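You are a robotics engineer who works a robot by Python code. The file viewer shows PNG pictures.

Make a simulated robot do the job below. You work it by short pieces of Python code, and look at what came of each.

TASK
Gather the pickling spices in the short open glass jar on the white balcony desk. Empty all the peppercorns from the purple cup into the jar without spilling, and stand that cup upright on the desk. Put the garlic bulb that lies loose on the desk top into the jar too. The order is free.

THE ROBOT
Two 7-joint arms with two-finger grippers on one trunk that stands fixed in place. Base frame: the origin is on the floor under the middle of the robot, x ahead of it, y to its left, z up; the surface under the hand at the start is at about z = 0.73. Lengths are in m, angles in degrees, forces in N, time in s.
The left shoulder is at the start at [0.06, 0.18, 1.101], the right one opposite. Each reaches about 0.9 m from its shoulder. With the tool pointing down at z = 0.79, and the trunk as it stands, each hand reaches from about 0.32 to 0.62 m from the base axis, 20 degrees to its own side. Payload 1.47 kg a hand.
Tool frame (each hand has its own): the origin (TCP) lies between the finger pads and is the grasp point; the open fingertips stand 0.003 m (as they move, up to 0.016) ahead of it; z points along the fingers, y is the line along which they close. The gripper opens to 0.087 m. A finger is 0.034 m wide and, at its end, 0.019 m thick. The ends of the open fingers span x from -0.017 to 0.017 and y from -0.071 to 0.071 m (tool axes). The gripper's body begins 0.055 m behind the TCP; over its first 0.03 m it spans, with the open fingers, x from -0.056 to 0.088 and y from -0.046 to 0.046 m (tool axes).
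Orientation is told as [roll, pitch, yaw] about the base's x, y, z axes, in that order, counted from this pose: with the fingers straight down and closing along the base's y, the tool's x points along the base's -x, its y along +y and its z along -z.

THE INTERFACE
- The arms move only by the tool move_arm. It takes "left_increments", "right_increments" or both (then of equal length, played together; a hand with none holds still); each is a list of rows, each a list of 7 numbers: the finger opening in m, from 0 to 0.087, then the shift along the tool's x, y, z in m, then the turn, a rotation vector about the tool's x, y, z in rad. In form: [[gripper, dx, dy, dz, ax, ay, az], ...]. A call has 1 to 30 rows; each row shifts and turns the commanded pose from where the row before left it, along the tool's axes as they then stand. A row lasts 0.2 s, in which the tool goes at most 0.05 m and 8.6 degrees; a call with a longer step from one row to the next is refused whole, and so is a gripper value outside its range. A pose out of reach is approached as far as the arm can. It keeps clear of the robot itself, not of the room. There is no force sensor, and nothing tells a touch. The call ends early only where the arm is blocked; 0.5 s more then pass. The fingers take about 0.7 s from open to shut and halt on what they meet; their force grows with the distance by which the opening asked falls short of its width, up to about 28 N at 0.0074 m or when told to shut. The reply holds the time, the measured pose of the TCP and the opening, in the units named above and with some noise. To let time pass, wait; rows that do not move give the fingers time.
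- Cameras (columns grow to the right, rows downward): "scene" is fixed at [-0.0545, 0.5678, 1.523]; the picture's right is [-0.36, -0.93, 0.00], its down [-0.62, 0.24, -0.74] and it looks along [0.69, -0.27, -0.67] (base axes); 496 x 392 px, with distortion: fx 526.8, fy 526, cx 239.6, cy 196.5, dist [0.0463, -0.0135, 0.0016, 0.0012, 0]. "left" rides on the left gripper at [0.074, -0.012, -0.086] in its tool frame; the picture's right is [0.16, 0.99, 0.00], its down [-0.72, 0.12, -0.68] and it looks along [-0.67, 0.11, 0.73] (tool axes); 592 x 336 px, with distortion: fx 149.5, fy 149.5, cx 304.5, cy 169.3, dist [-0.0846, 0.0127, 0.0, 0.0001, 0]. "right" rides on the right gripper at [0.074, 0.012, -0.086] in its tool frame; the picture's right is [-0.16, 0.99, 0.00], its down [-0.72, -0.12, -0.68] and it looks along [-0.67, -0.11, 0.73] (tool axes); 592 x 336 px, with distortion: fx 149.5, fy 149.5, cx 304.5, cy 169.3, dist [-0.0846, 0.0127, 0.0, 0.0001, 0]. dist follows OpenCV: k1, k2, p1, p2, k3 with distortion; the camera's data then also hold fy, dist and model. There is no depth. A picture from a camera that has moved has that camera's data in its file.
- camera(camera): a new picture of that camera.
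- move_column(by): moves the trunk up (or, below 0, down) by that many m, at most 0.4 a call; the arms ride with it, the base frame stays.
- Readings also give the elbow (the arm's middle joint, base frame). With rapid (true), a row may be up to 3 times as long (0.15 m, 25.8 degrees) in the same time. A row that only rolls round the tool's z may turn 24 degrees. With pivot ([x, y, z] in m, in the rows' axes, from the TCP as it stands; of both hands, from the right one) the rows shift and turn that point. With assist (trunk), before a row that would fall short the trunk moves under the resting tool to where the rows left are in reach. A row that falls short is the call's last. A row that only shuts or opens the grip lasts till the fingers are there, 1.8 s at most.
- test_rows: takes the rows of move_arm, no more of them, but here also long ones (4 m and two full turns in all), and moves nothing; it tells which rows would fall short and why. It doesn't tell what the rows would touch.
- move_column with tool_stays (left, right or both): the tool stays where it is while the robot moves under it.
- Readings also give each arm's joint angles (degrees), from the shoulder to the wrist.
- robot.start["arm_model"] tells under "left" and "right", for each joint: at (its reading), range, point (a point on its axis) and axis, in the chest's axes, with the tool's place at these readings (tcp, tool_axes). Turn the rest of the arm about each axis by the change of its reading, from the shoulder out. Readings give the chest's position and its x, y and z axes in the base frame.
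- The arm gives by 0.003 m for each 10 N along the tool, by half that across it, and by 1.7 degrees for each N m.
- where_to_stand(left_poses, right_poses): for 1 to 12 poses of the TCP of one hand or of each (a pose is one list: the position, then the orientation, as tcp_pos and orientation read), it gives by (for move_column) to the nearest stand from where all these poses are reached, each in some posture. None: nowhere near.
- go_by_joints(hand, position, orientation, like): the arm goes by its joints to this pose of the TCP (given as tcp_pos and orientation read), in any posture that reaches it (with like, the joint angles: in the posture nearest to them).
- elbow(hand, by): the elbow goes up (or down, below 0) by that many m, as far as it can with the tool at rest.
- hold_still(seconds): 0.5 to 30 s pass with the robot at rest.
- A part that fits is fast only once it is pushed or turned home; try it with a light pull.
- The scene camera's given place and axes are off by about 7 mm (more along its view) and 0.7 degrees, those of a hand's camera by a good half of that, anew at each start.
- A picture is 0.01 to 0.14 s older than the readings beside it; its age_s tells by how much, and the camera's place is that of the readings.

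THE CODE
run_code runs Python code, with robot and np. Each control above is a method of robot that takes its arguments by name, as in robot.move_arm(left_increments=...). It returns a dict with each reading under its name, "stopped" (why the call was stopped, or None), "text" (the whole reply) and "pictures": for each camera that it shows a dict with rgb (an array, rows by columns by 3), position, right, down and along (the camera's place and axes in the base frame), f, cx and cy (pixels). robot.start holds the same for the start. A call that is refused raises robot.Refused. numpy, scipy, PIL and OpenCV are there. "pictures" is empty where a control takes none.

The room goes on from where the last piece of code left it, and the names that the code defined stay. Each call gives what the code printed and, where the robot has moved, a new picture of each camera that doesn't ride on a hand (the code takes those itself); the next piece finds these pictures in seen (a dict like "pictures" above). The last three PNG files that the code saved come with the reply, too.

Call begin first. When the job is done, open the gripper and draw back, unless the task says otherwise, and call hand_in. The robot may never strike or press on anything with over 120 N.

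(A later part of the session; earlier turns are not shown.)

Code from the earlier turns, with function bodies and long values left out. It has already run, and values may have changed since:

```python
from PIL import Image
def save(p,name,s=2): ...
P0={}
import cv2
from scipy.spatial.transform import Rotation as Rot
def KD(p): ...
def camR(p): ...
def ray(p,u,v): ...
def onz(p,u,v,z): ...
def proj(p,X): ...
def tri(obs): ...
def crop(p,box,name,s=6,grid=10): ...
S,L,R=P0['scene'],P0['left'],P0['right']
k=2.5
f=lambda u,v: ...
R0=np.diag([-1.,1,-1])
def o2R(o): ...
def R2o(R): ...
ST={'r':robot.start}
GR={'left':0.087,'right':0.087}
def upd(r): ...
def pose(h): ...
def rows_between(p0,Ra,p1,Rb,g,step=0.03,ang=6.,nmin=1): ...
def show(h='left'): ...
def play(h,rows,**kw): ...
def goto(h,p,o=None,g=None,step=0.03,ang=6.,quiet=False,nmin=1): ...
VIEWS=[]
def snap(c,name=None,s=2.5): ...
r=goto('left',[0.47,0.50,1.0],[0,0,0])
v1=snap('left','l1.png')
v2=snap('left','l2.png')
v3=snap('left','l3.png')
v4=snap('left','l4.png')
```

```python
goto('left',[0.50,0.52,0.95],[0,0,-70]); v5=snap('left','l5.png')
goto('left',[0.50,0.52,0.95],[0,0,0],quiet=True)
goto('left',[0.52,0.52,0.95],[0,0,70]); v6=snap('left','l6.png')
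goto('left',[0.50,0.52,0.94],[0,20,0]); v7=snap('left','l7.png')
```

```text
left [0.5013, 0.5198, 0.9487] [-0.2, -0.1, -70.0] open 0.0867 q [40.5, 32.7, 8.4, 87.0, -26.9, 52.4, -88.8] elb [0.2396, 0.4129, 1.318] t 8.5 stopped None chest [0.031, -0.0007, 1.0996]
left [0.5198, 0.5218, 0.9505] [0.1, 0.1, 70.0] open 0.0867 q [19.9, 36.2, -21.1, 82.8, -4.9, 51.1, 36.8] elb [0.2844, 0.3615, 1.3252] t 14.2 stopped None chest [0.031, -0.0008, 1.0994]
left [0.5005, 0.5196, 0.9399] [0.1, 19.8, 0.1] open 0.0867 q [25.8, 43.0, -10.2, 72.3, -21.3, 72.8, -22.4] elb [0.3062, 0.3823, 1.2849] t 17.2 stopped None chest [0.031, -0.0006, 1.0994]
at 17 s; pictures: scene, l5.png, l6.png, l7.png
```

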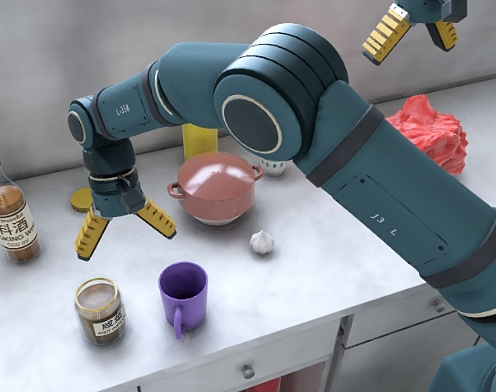

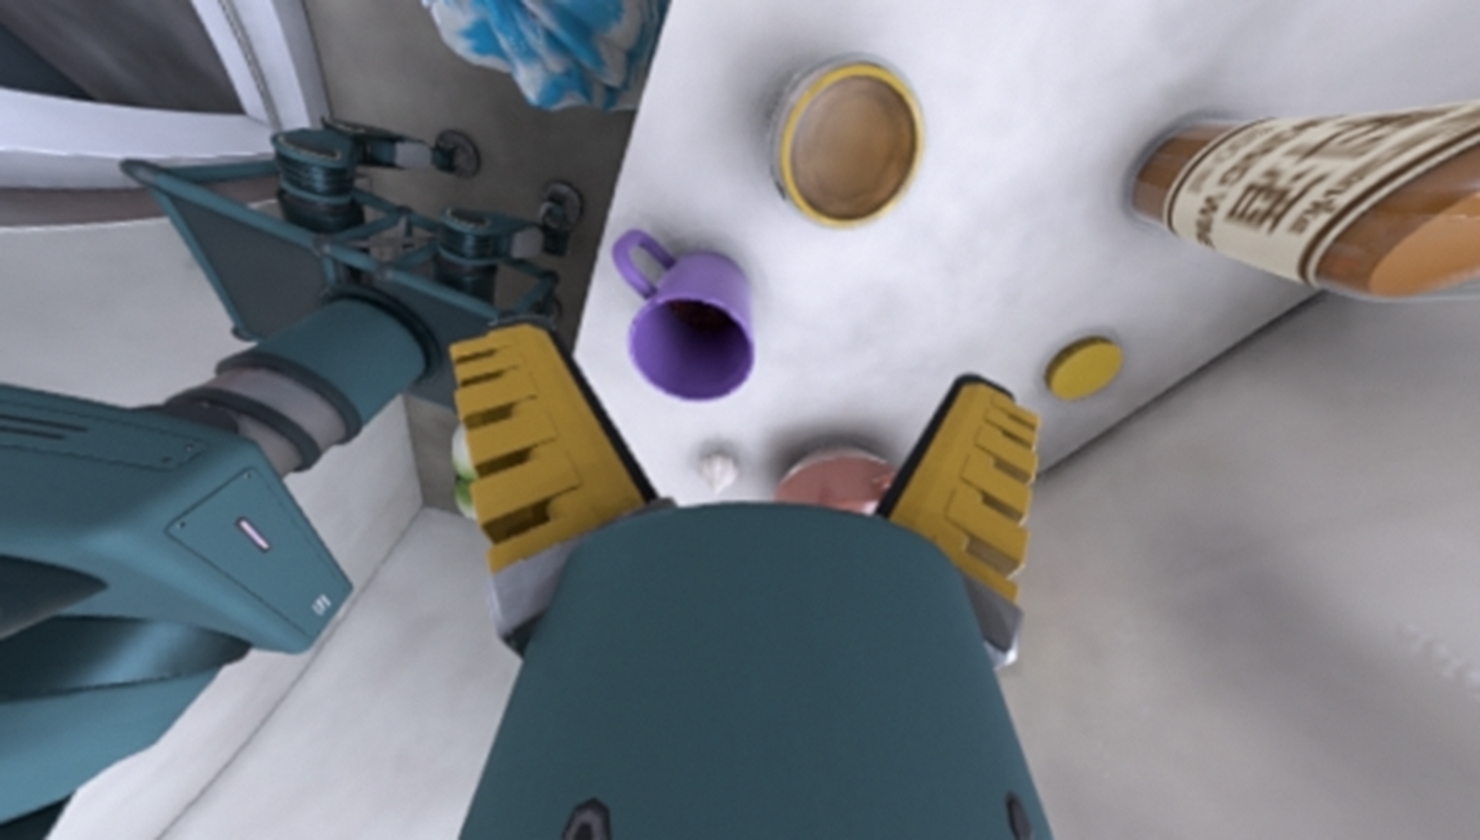

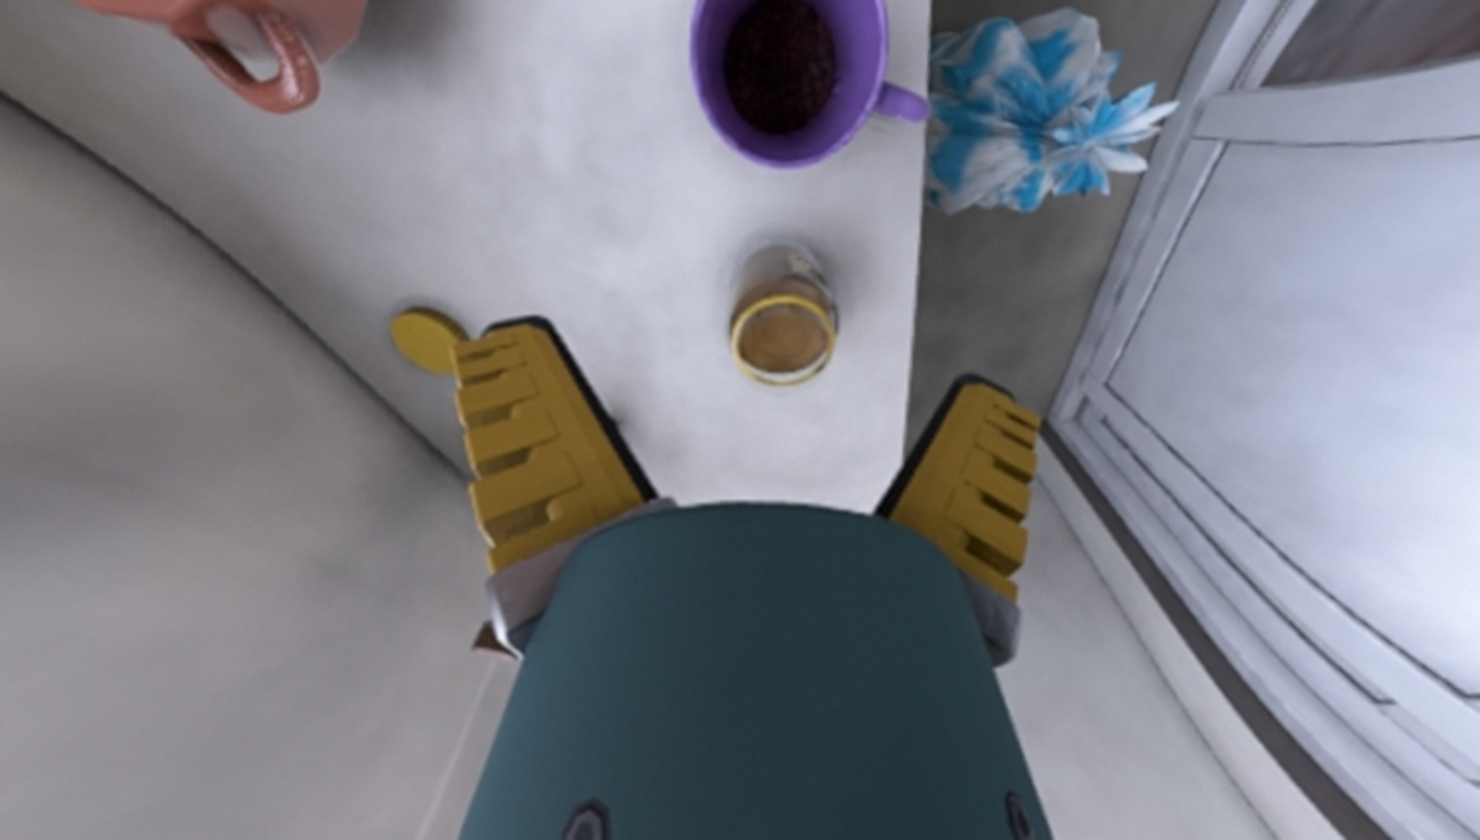

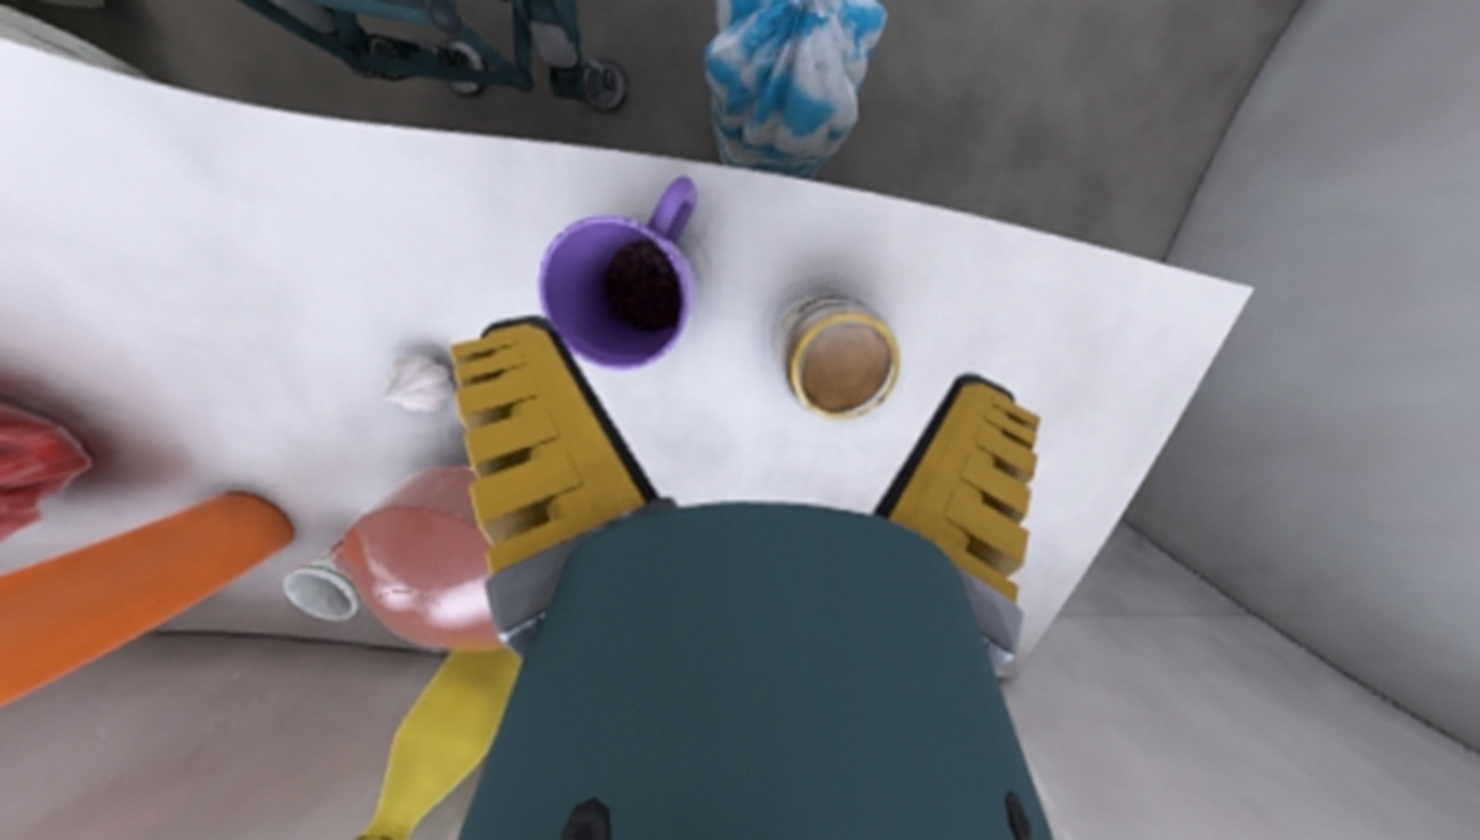

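```python
from scipy.optimize import least_squares
from scipy import ndimage as ndi
L['cam']='left'; L['tcp']=(np.array(robot.start['left_tcp_pos']),o2R(robot.start['left_orientation'])); S['cam']='scene'; R['cam']='right'
LV=[L,v1,v2,v3,v4,v5,v6,v7]
def corr(p,c):
    q=dict(p); Rc=camR(p)
    q['position']=np.array(p['position'])+Rc.T@c[:3]
    Rn=(Rc.T@Rot.from_rotvec(c[3:6]).as_matrix()).T
    q['right'],q['down'],q['along']=Rn; return q
def up(p,s=4):
    a=np.asarray(p['rgb']).astype(np.float32); return cv2.resize(a,None,fx=s,fy=s,interpolation=cv2.INTER_CUBIC)
def purple_pts(p,s=4):
    a=up(p,s); sc=(a[...,2]-a[...,1])/(a[...,2]+a[...,1]+20)
    sc2=(a[...,2]-a[...,1])
    m=((sc2>32)&(a[...,0]>a[...,1]+8))
    m=ndi.binary_closing(m,iterations=2); lab,n=ndi.label(m); i=np.argmax(np.bincount(lab.ravel())[1:])+1
    m=ndi.binary_fill_holes(lab==i)
    cs,_=cv2.findContours(m.astype(np.uint8),cv2.RETR_EXTERNAL,cv2.CHAIN_APPROX_NONE)
    c=max(cs,key=len)[:,0].astype(float)[::8]
    return (c+.5)/s-.5
def gold_pts(p,cen,rad):
    a=np.asarray(p['rgb']).astype(np.float32)
    sc=(a[...,1]-a[...,2])-1.0*(a[...,0]-a[...,1])
    pts=[]
    for t in np.linspace(0,2*np.pi,48,endpoint=False):
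        rr=np.linspace(rad*.55,rad*1.45,80); u=cen[0]+rr*np.cos(t); v=cen[1]+rr*np.sin(t)
        s=ndi.map_coordinates(sc,[v,u],order=3); i=s.argmax()
        if s[i]>18: pts.append((u[i],v[i]))
    return np.array(pts)
jc={0:(825,308,27),1:(856,305,42),2:(969,260,55),3:(805,233,64),4:(820,429,40),5:(852,145,73),6:(783,341,48),7:(845,365,51)}
OB=[]
for i,p in enumerate(LV):
    g=gold_pts(p,f(*jc[i][:2]),jc[i][2]/k); OB.append((p,purple_pts(p),g))
OB.append((S,purple_pts(S),gold_pts(S,(96,294),18.5)))
print([(len(o[1]),len(o[2])) for o in OB])
th=np.linspace(0,2*np.pi,120,endpoint=False)
def circ(x,y,z,r): return np.c_[x+r*np.cos(th),y+r*np.sin(th),np.full_like(th,z)]
def polydist(P,poly):
    A=poly;B=np.roll(poly,-1,0);d=B-A
    t=np.clip(((P[:,None]-A)*d).sum(2)/((d*d).sum(1)+1e-12),0,1)
    e=P[:,None]-(A+t[...,None]*d); D=np.linalg.norm(e,axis=2); j=D.argmin(1); ii=np.arange(len(P))
    sg=np.sign(d[j,0]*e[ii,j,1]-d[j,1]*e[ii,j,0]); return D[ii,j]*sg
def hull(uv):
    h=cv2.convexHull(uv.astype(np.float32),returnPoints=False)[:,0]; return uv[h]
def edge_pts(p,a,b,n=14):
    # desk edge, bright below/dark above (subpixel)
    g=np.asarray(p['rgb']).astype(np.float32).mean(2); pts=[]
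    a=np.array(f(*a));b=np.array(f(*b));d=(b-a)/np.linalg.norm(b-a);nn=np.array([-d[1],d[0]])
    for t in np.linspace(0,1,n):
        c=a+t*(b-a); ss=np.linspace(-6,6,121); P=c+ss[:,None]*nn
        v=ndi.map_coordinates(g,[P[:,1],P[:,0]],order=3); gr=np.abs(np.gradient(ndi.gaussian_filter1d(v,5))); pts.append(P[gr.argmax()])
    return np.array(pts)
ED=[(v1,edge_pts(v1,(780,97),(1250,224))),(v1,edge_pts(v1,(300,24),(620,68))),(v2,edge_pts(v2,(960,15),(1280,112))),(v3,edge_pts(v3,(980,14),(1290,102))),(v5,edge_pts(v5,(630,135),(583,330))),(v6,edge_pts(v6,(922,230),(905,440))),(v7,edge_pts(v7,(860,186),(1230,283))),(v7,edge_pts(v7,(300,115),(660,155)))]
CORN=[(L,f(1103,260)),(v1,f(1277,231)),(v3,f(1445,128)),(v4,f(1257,326)),(v7,f(1254,288))]
LID=[(L,f(765,441)),(v1,f(761,485)),(v2,f(797,488)),(v5,f(1085,369)),(S,f(217,499))]
def res(x):
    cl,cs=x[:6],x[6:12]; jar=x[12:16]; cup=x[16:21]; zd=x[21]; ex,ea=x[22:24]; cy=x[24]; lid=x[25:28]
    C=lambda p:corr(p,cs if p['cam']=='scene' else cl)
    out=[]
    for p,pp,gp in OB:
        q=C(p)
        out.append(polydist(gp,proj(q,circ(*jar))))
        out.append(polydist(pp,hull(proj(q,np.r_[circ(*cup[:4]),circ(cup[0],cup[1],zd+.002,cup[4])])))*.7)
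    ys=np.linspace(-.1,1.0,100); line=np.c_[ex+ea*(ys-.5),ys,np.full_like(ys,zd)]
    for p,e in ED:
        q=C(p)
        for u,v in e:
            o,d=ray(q,u,v); n=np.cross([ea,1,0],np.array([ex,.5,zd])-o); n/=np.linalg.norm(n); out.append([n@d*170])
    for p,uv in CORN: out.append((proj(C(p),[ex+ea*(cy-.5),cy,zd])[0]-uv))
    for p,uv in LID: out.append((proj(C(p),lid)[0]-uv)*2)
    out.append(cl[:3]/.004*.7);out.append(cl[3:]/.007*.7);out.append(cs[:3]/.007*.7);out.append(cs[3:]/.012*.7)
    return np.concatenate([np.ravel(o) for o in out])
x0=np.r_[np.zeros(12),.51,.58,.83,.033,.48,.45,.85,.04,.036,.735,.393,0,.98,.84,.56,.745]
sol=least_squares(res,x0,loss='soft_l1',f_scale=1.,x_scale=.01,max_nfev=40)
sol=least_squares(res,sol.x,loss='cauchy',f_scale=.6,x_scale=.01,max_nfev=40)
x=sol.x; np.set_printoptions(precision=4,suppress=True,linewidth=160)
print('cl',x[:6],'cs',x[6:12]);print('jar',x[12:16],'cup',x[16:21],'zd',x[21],'edge',x[22:25],'lid',x[25:])
print(np.median(np.abs(sol.fun)))
CL,CS=x[:6].copy(),x[6:12].copy()
tiles=[]
for p,pp,gp in OB:
    q=corr(p,CS if p['cam']=='scene' else CL); s=4
    im=np.clip(up(p,s),0,255).astype(np.uint8).copy()
    allp=[]
    for c in [circ(*x[12:16]),circ(*x[16:20]),circ(x[16],x[17],x[21]+.002,x[20])]:
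        uv=(proj(q,c)+.5)*s-.5; allp.append(uv); cv2.polylines(im,[uv.astype(np.int32)],True,(0,255,0),1)
    for uv in np.r_[pp,gp]: cv2.circle(im,tuple(((uv+.5)*s).astype(int)),1,(255,0,0),-1)
    c=np.concatenate(allp); c=((c.max(0)+c.min(0))/2).astype(int)
    im=cv2.copyMakeBorder(im,400,400,400,400,cv2.BORDER_CONSTANT)
    tiles.append(cv2.resize(im[c[1]+400-300:c[1]+400+300,c[0]:c[0]+800],(600,450),interpolation=cv2.INTER_AREA))
Image.fromarray(np.vstack([np.hstack(tiles[i:i+3]) for i in (0,3,6)])).save('fit.png')
```

```text
[(73, 0), (94, 17), (135, 34), (167, 35), (88, 12), (98, 42), (185, 26), (110, 33), (97, 45)]
Traceback (most recent call last):
  File "code6", line 75, in <module>
    sol=least_squares(res,x0,loss='soft_l1',f_scale=1.,x_scale=.01,max_nfev=40)
  File "code6", line 63, in res
    out.append(polydist(gp,proj(q,circ(*jar))))
               ~~~~~~~~^^^^^^^^^^^^^^^^^^^^^^^
  File "code6", line 41, in polydist
    t=np.clip(((P[:,None]-A)*d).sum(2)/((d*d).sum(1)+1e-12),0,1)
                ~~~~~~~~~^~
ValueError: operands could not be broadcast together with shapes (0,1) (120,2)
at 17 s; pictures: none, as the robot has not moved
```

```python
_pd=polydist
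def polydist(P,poly):
    return _pd(P,poly) if len(P) else np.zeros(0)
sol=least_squares(res,x0,loss='soft_l1',f_scale=1.,x_scale=.01,max_nfev=40)
sol=least_squares(res,sol.x,loss='cauchy',f_scale=.6,x_scale=.01,max_nfev=40)
x=sol.x; np.set_printoptions(precision=4,suppress=True,linewidth=160)
print('cl',x[:6],'cs',x[6:12]);print('jar',x[12:16],'cup',x[16:21],'zd',x[21],'edge',x[22:25],'lid',x[25:])
print(np.median(np.abs(sol.fun)))
CL,CS=x[:6].copy(),x[6:12].copy()
tiles=[]
for p,pp,gp in OB:
    q=corr(p,CS if p['cam']=='scene' else CL); s=4
    im=np.clip(up(p,s),0,255).astype(np.uint8).copy()
    allp=[]
    for c in [circ(*x[12:16]),circ(*x[16:20]),circ(x[16],x[17],x[21]+.002,x[20])]:
        uv=(proj(q,c)+.5)*s-.5; allp.append(uv); cv2.polylines(im,[uv.astype(np.int32)],True,(0,255,0),1)
    for uv in list(pp)+list(gp): cv2.circle(im,tuple(int(a) for a in ((uv+.5)*s)),1,(255,0,0),-1)
    c=np.concatenate(allp); c=((c.max(0)+c.min(0))/2).astype(int)
    im=cv2.copyMakeBorder(im,400,400,400,400,cv2.BORDER_CONSTANT)
    tiles.append(cv2.resize(im[c[1]+400-300:c[1]+400+300,c[0]:c[0]+800],(600,450),interpolation=cv2.INTER_AREA))
Image.fromarray(np.vstack([np.hstack(tiles[i:i+3]) for i in (0,3,6)])).save('fit.png')
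```

```text
cl [ 0.0006  0.003   0.0006 -0.0184  0.0042  0.0032] cs [ 0.0105  0.0038 -0.0116 -0.0001  0.0006 -0.0166]
jar [0.5168 0.584  0.8246 0.0321] cup [0.4928 0.4439 0.828  0.0415 0.0347] zd 0.7336299819250843 edge [ 0.4019 -0.0049  1.0009] lid [0.8534 0.5645 0.7414]
0.36252810493510723
at 17 s; pictures: fit.png
```

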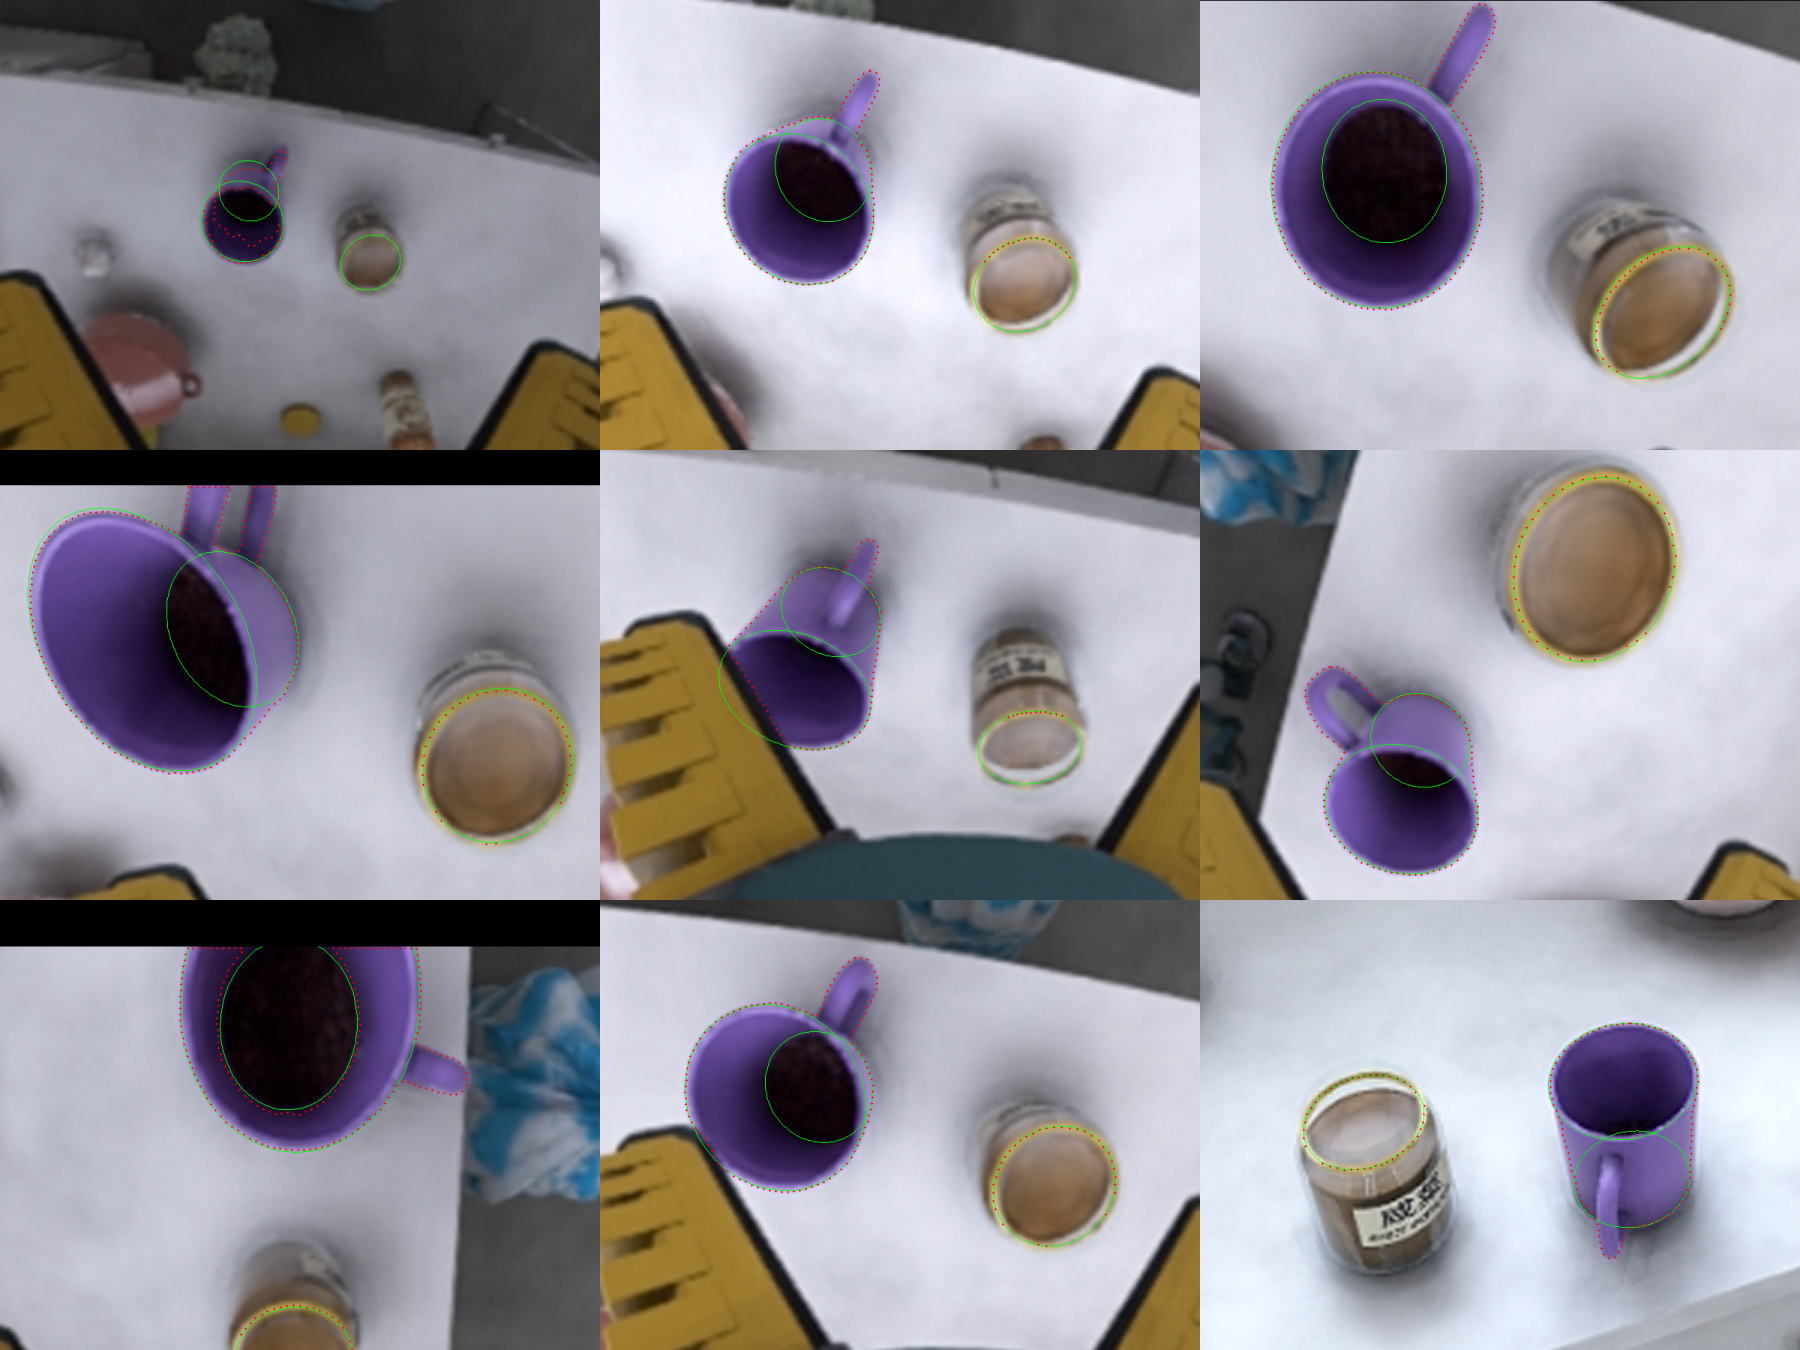

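```python
C=lambda p:corr(p,CS if p['cam']=='scene' else (CL if p['cam']=='left' else np.zeros(6)))
def intool(p):
    t,Rt=p['tcp']; q=C(p); o=dict(q)
    o['position']=Rt.T@(q['position']-t)
    for n in ['right','down','along']: o[n]=Rt.T@q[n]
    return o
def onplane(p,u,v,n,d0):
    o,d=ray(p,u,v); n=np.array(n,float); return o+d*(d0-o@n)/(d@n)
tl=intool(v2); print(tl['position'])
for uv in [(548,320),(600,405),(657,497),(957,377),(918,445),(877,513)]:
    print(uv,onplane(tl,*f(*uv),[1,0,0],0.017))
print('garlic',tri([(C(S),*f(654,607)),(C(v1),*f(494,294)),(C(v2),*f(487,260)),(C(v3),*f(357,251)),(C(v5),*f(718,468)),(C(v7),*f(422,383))]))
print('garlic tip',tri([(C(S),*f(655,575)),(C(v3),*f(316,275)),(C(v5),*f(717,497)),(C(v7),*f(386,400))]))
print('handle',tri([(C(v2),*f(819,12)),(C(v6),*f(920,108)),(C(v1),*f(727,138))]))
crop(v2,(255,15,345,110),'a.png',10)
im=np.asarray(v6['rgb'])[0:70,275:380].astype(float); Image.fromarray((255*(im/255)**.5).astype(np.uint8)).resize((1050,700),Image.BICUBIC).save('b.png')
crop(v4,(215,90,360,195),'c.png',9)
```

```text
[ 0.0705 -0.0083 -0.087 ]
(548, 320) [ 0.017  -0.0552 -0.0009]
(600, 405) [ 0.017  -0.0326 -0.0305]
(657, 497) [ 0.017  -0.0172 -0.0511]
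(957, 377) [ 0.017   0.0578 -0.0022]
(918, 445) [ 0.017   0.0355 -0.032 ]
(877, 513) [ 0.017   0.0215 -0.0505]
garlic (array([0.5888, 0.2582, 0.7511]), [0.0032, 0.0035, 0.0016, 0.0007, 0.0019, 0.0016])
garlic tip (array([0.5914, 0.2577, 0.7897]), [0.0007, 0.001, 0.0034, 0.0026])
handle (array([0.4269, 0.474 , 0.7969]), [0.0011, 0.0016, 0.0006])
at 17 s; pictures: a.png, b.png, c.png
```

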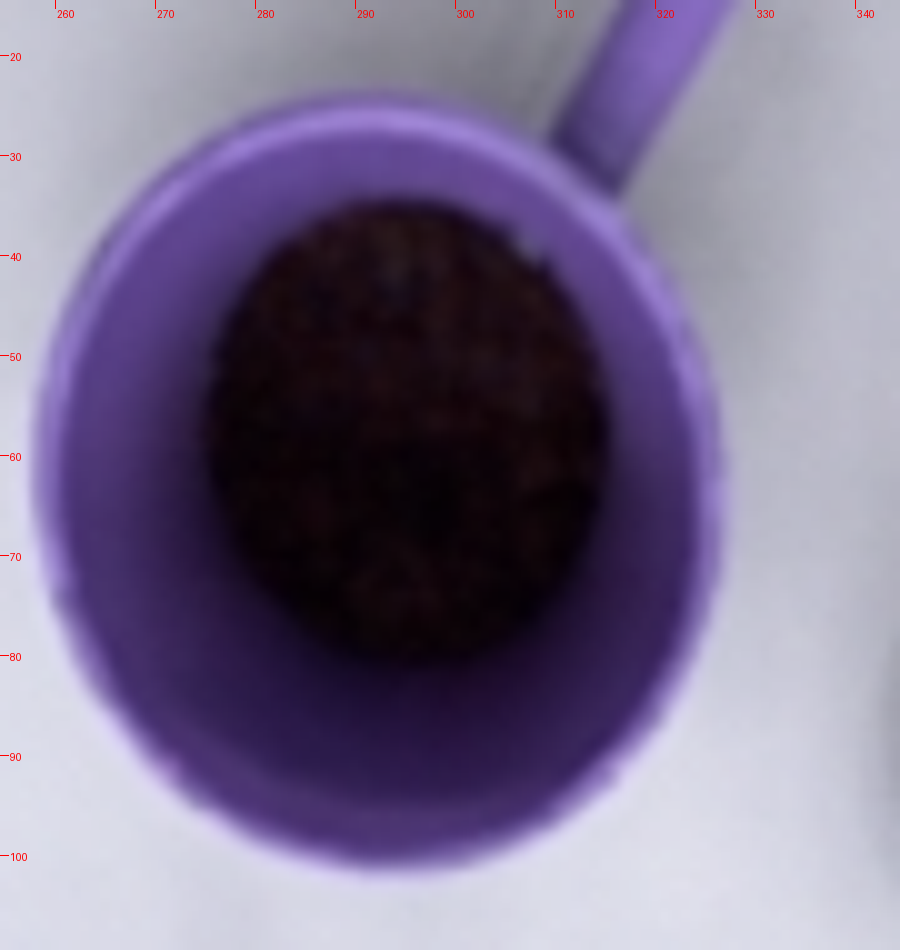

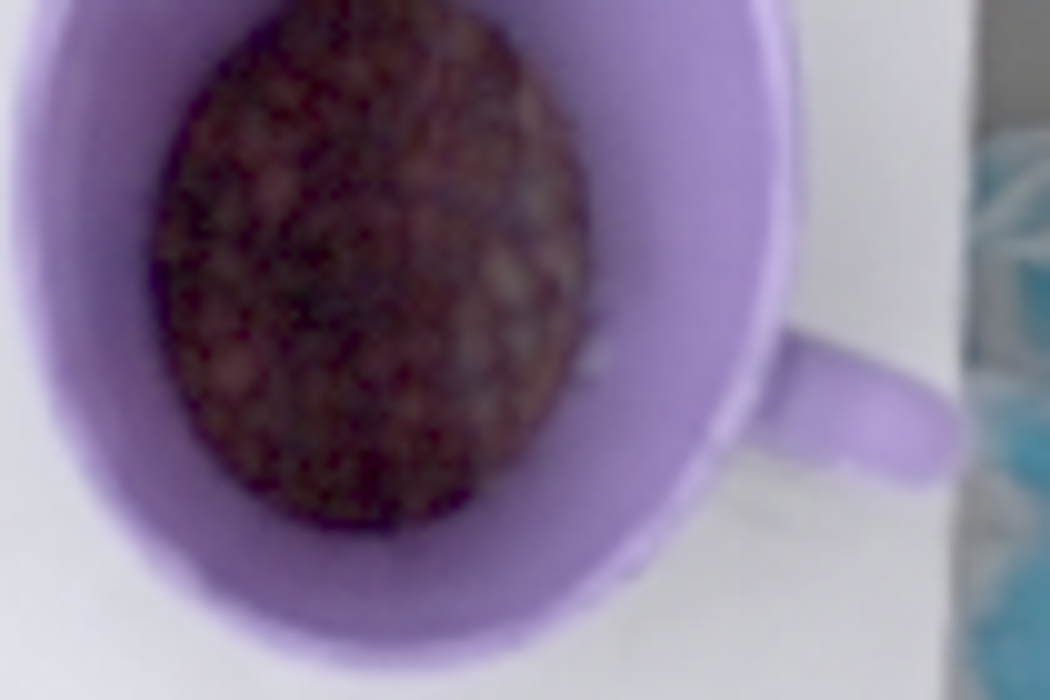

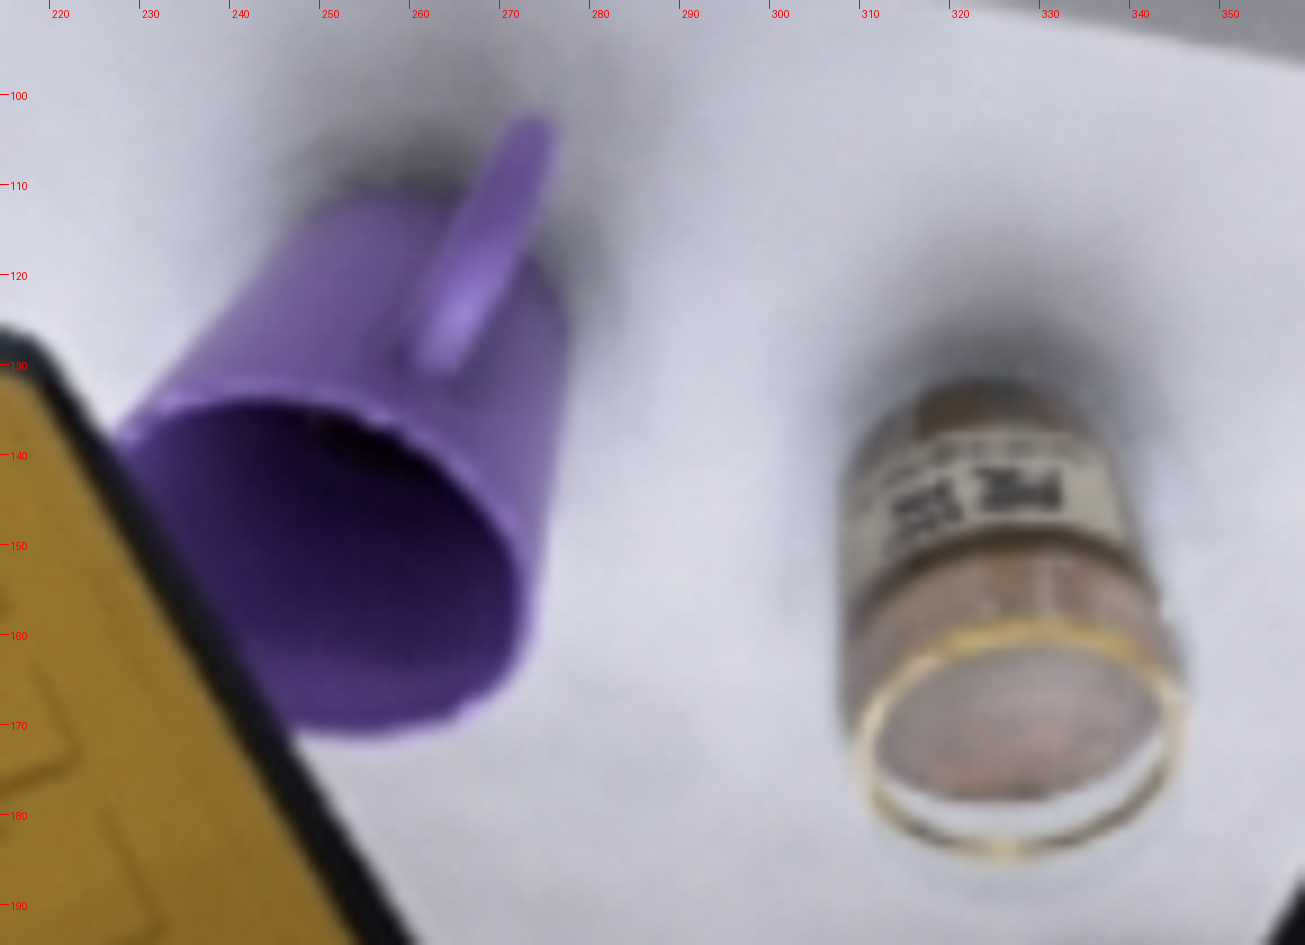

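```python
AM=robot.start['arm_model']
def fk(h,q,chest=None,allp=False):
    m=AM[h]; ch=np.array(ST['r']['chest position'] if chest is None else chest)
    Rr=np.eye(3);t=np.zeros(3);pts=[]
    for i in range(7):
        a=np.array(m['axis'][i]);a=a/np.linalg.norm(a);p=np.array(m['point'][i])
        pts.append(Rr@p+t+ch)
        Ri=Rot.from_rotvec(a*np.radians(q[i]-m['at'][i])).as_matrix()
        t=Rr@(p-Ri@p)+t;Rr=Rr@Ri
    P=Rr@np.array(m['tcp'])+t+ch; Rt=Rr@np.array(m['tool_axes']).T
    return (P,Rt,np.array(pts)) if allp else (P,Rt)
print(fk('left',ST['r']['left_joint angles'])[0],R2o(fk('left',ST['r']['left_joint angles'])[1]),pose('left')[0])
def ik(h,P,Rt,q0,w=0.0005,chest=None):
    rg=np.array(AM[h]['range']); q0=np.clip(q0,rg[:,0]+1,rg[:,1]-1)
    def r(q):
        p,Rq=fk(h,q,chest); return np.r_[(p-P)*10,Rot.from_matrix(Rq@Rt.T).as_rotvec()*2,w*np.radians(q-q0)]
    s=least_squares(r,q0,bounds=(rg[:,0],rg[:,1]),max_nfev=60); return s.x,np.linalg.norm(s.fun[:6])
CUP=np.array([0.4928,0.4439]); JAR=np.array([0.5168,0.584]); ZD=0.7336
def toolR(yaw,pitch,up=True):
    y,p=np.radians([yaw,pitch]); z=np.array([np.cos(y)*np.cos(p),np.sin(y)*np.cos(p),-np.sin(p)])
    xx=np.array([np.cos(y)*np.sin(p),np.sin(y)*np.sin(p),np.cos(p)])*(1 if up else -1)
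    return np.c_[xx,np.cross(z,xx),z]
hd=np.array([np.cos(np.radians(-24.5)),np.sin(np.radians(-24.5)),0])
rng=np.random.default_rng(0); rg=np.array(AM['left']['range'])
for pitch in (20,35):
    Rg=toolR(-24.5,pitch); Pg=np.r_[CUP,0.787]-hd*0.058
    sols=[]
    for i in range(25):
        q,e=ik('left',Pg,Rg,rng.uniform(rg[:,0],rg[:,1])*.8)
        if e<.003: sols.append(q)
    print('pitch',pitch,R2o(Rg))
    for q in sorted(sols,key=lambda q:q[2]): print(np.round(q),fk('left',q,allp=True)[2][3])
```

```text
[0.5016 0.5193 0.9376] [ 0.0898 19.8387  0.0249] [0.5005 0.5196 0.9399]
pitch 20 [  0.   70.  155.5]
[ -81.  -67. -132.  104.   48.   28.   24.] [0.0371 0.5442 1.0926]
[ -78.  -71. -127.  104. -144.  -24. -147.] [0.0185 0.5415 1.0725]
[  18.   81.  -65.  104.  -51. -112. -158.] [0.3946 0.3289 1.0859]
[  35.   61.  -38.  104.  -73.  -88. -171.] [0.3225 0.4261 1.1666]
[ 52.  54. -14. 104.  95.  71.   5.] [0.2466 0.4828 1.1843]
[ 59.  53.  -6. 104.  91.  65.   5.] [0.2206 0.4975 1.1833]
[ 65.  53.   2. 104.  87.  60.   5.] [0.1952 0.5099 1.1796]
[  82.   56.   24.  104. -105.  -45. -172.] [0.1232 0.5354 1.1546]
[  83.   57.   25.  104. -106.  -44. -172.] [0.1181 0.5367 1.152 ]
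[  92.   61.   38.  104. -118.  -35. -166.] [0.0729 0.544  1.1235]
[ 94.  63.  40. 104.  59.  33.  16.] [0.0645 0.5446 1.117 ]
[ 94.  63.  41. 104.  58.  32.  17.] [0.0618 0.5447 1.1148]
[ 95.  64.  42. 104.  57.  32.  18.] [0.0582 0.5448 1.1118]
[  95.   64.   42.  104. -124.  -31. -162.] [0.0563 0.5448 1.1102]
[ 101.   70.   51.  104. -140.  -25. -150.] [0.0241 0.5425 1.0789]
[ 104.   74.   57.  104. -156.  -22. -137.] [0.0037 0.5376 1.0539]
[109.  84.  68. 104. -15.  21.  75.] [-0.0274  0.5203  1.0013]
[111.  89.  72. 104. 148. -23. -90.] [-0.0382  0.5082  0.974 ]
pitch 35 [ -0.   55.  155.5]
[ -84.  -60. -132.  108. -146.  -14. -137.] [0.0564 0.5432 1.1351]
[ -75.  -74. -115.  108.  -45.   16.  113.] [0.0012 0.5381 1.0617]
[ 22.  62. -50. 108. 109.  80.  15.] [0.3566 0.3748 1.1899]
[ 28.  57. -42. 108. 105.  73.  13.] [0.332  0.4005 1.2063]
[ 38.  51. -28. 108.  99.  63.  10.] [0.289  0.4379 1.2216]
[  42.   49.  -22.  108.  -84.  -59. -170.] [0.2721 0.4506 1.2243]
[ 47.  48. -17. 108.  94.  55.   9.] [0.2567 0.4615 1.2253]
[  58.   47.   -2.  108.  -92.  -46. -171.] [0.2127 0.4887 1.2219]
[ 59.  47.  -1. 108.  88.  46.   9.] [0.2118 0.4892 1.2217]
[  65.   47.    7.  108.  -95.  -41. -170.] [0.1891 0.5013 1.2163]
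[ 72.  48.  16. 108.  80.  35.  11.] [0.1608 0.5145 1.2064]
[  74.   49.   18.  108. -101.  -33. -169.] [0.1542 0.5172 1.2036]
[  74.   49.   19.  108. -102.  -33. -169.] [0.1529 0.5178 1.203 ]
[ 80.  50.  26. 108.  73.  28.  14.] [0.1305 0.5263 1.1918]
[ 80.  50.  26. 108.  73.  28.  14.] [0.1302 0.5264 1.1916]
[  94.   59.   46.  108. -139.  -15. -143.] [0.0637 0.5425 1.1423]
[  98.   63.   52.  108. -164.  -12. -121.] [0.0416 0.544  1.1191]
[103.  70.  61. 108. 150. -13. -80.] [0.0127 0.5413 1.0807]
[107.  79.  69. 108. 120. -20. -56.] [-0.0126  0.5315  1.034 ]
[111.  92.  81. 108. -79.  34. 135.] [-0.0341  0.5044  0.9616]
at 17 s; pictures: none, as the robot has not moved
```

```python
goto('left',[0.42,0.50,1.0],[0,0,0])
Rg=toolR(-24.5,20)
Ppre=np.r_[CUP,0.96]-hd*0.10
qa=np.array(ST['r']['left_joint angles'])
qb,e=ik('left',Ppre,Rg,np.array([65,45,2,104,87,60,5.]),w=0.002); print(qb,e)
for t in np.linspace(0,1,7):
    P,Rt,pts=fk('left',qa+(qb-qa)*t,allp=True); print(P,Rt[:,2],pts[5],pts[3])
```

```text
left [0.4197, 0.4997, 0.9991] [0.1, 0.3, -0.2] open 0.0867 q [29.8, 17.3, -8.4, 104.0, -18.4, 48.1, -26.7] elb [0.1841, 0.3654, 1.3898] t 18.5 stopped None chest [0.0311, -0.0007, 1.0994]
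[ 65.3637  25.9988   0.0544 117.7861  79.5004  63.5901  20.1993] 1.1590735724064836e-06
[0.4206 0.4993 0.9978] [-0.0063  0.0018 -1.    ] [0.4218 0.4989 1.1902] [0.1831 0.3659 1.3893]
[0.3995 0.4698 0.9717] [ 0.0115 -0.2459 -0.9692] [0.3972 0.5171 1.1582] [0.1821 0.3801 1.3801]
[0.39   0.4446 0.9578] [ 0.1066 -0.4566 -0.8832] [0.3695 0.5325 1.1278] [0.1788 0.3946 1.3706]
[0.3906 0.4302 0.9534] [ 0.2678 -0.5955 -0.7574] [0.339  0.5447 1.0991] [0.1732 0.4092 1.3608]
[0.397  0.4312 0.9548] [ 0.4704 -0.6362 -0.6115] [0.3065 0.5536 1.0725] [0.1651 0.4236 1.3508]
[0.4031 0.4499 0.9582] [ 0.6795 -0.566  -0.4668] [0.2723 0.5588 1.048 ] [0.1546 0.4375 1.3409]
[0.4018 0.4854 0.96  ] [ 0.8551 -0.3897 -0.342 ] [0.2373 0.5603 1.0258] [0.1417 0.4506 1.331 ]
at 18 s; pictures: scene
```

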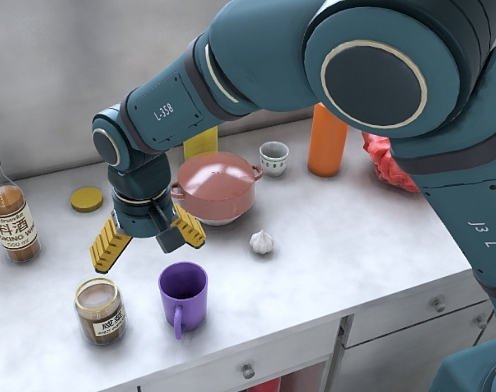

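```python
r=upd(robot.go_by_joints(hand='left',position=list(map(float,Ppre)),orientation=list(map(float,R2o(Rg))),like=list(map(float,qb))))
print(r['text'])
v8=snap('left','l1.png')
```

```text
time: 21.6
left_tcp_pos: [0.4017, 0.4868, 0.9596]
left_orientation: [0.9, 69.8, 156.3]
left_opening: 0.0867
left_joint angles: [64.6, 26.2, -0.7, 117.6, 79.6, 63.7, 20.5]
left_elbow: [0.1427, 0.4526, 1.332]
right_tcp_pos: [0.548, 0.0438, 1.1486]
right_orientation: [-0.1, 0.1, 0.0]
right_opening: 0.0868
right_joint angles: [-33.2, 37.6, -3.6, 79.0, -15.6, 74.3, 35.8]
right_elbow: [0.2693, -0.1402, 1.4006]
trunk travel left (down, up): [-0.1, 0.13]
chest position: [0.0312, -0.0008, 1.1]
chest axes: [[1.0, 0.0, -0.0002], [0.0, 1.0, 0.0001], [0.0002, -0.0001, 1.0]]
at 22 s; pictures: scene, l1.png
```

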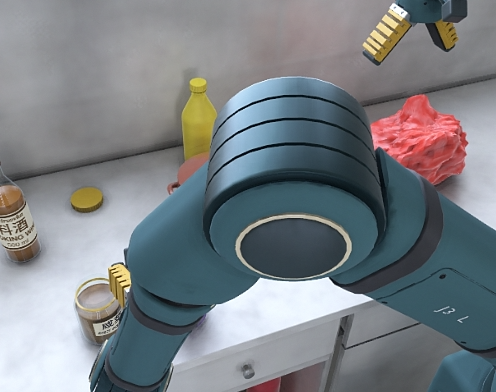

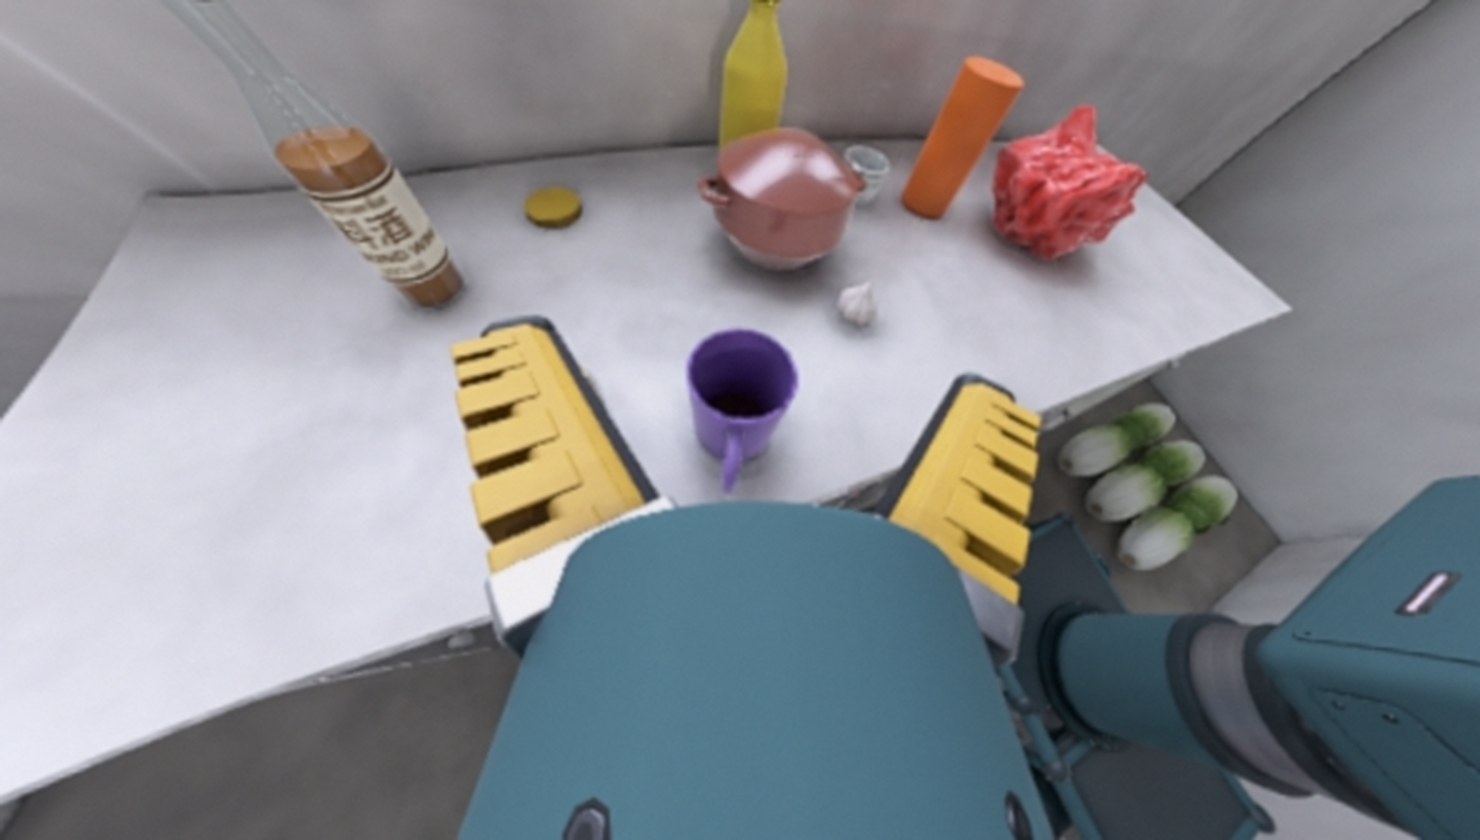

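```python
goto('left',np.r_[JAR,0.90]-hd*0.11,toolR(-24.5,15))
goto('left',np.r_[JAR,0.80]-hd*0.10,toolR(-24.5,10))
upd(robot.hold_still(seconds=0.5))
v9=snap('left','l1.png')
crop(v9,(250,20,370,150),'a.png',8)
crop(v9,(370,60,520,200),'b.png',7)
```

```text
left [0.4188, 0.6284, 0.9001] [-0.2, 75.0, 155.0] open 0.0867 q [69.5, 47.2, -2.3, 81.6, 73.9, 76.7, 33.5] elb [0.1613, 0.5139, 1.214] t 23.2 stopped None chest [0.031, -0.0006, 1.1]
left [0.4247, 0.6244, 0.8003] [-1.8, 80.4, 153.9] open 0.0867 q [72.0, 63.6, 0.3, 69.3, 76.0, 79.3, 28.8] elb [0.1647, 0.5313, 1.1091] t 24.4 stopped None chest [0.0309, -0.0008, 1.1]
at 25 s; pictures: scene, l1.png, a.png, b.png
```

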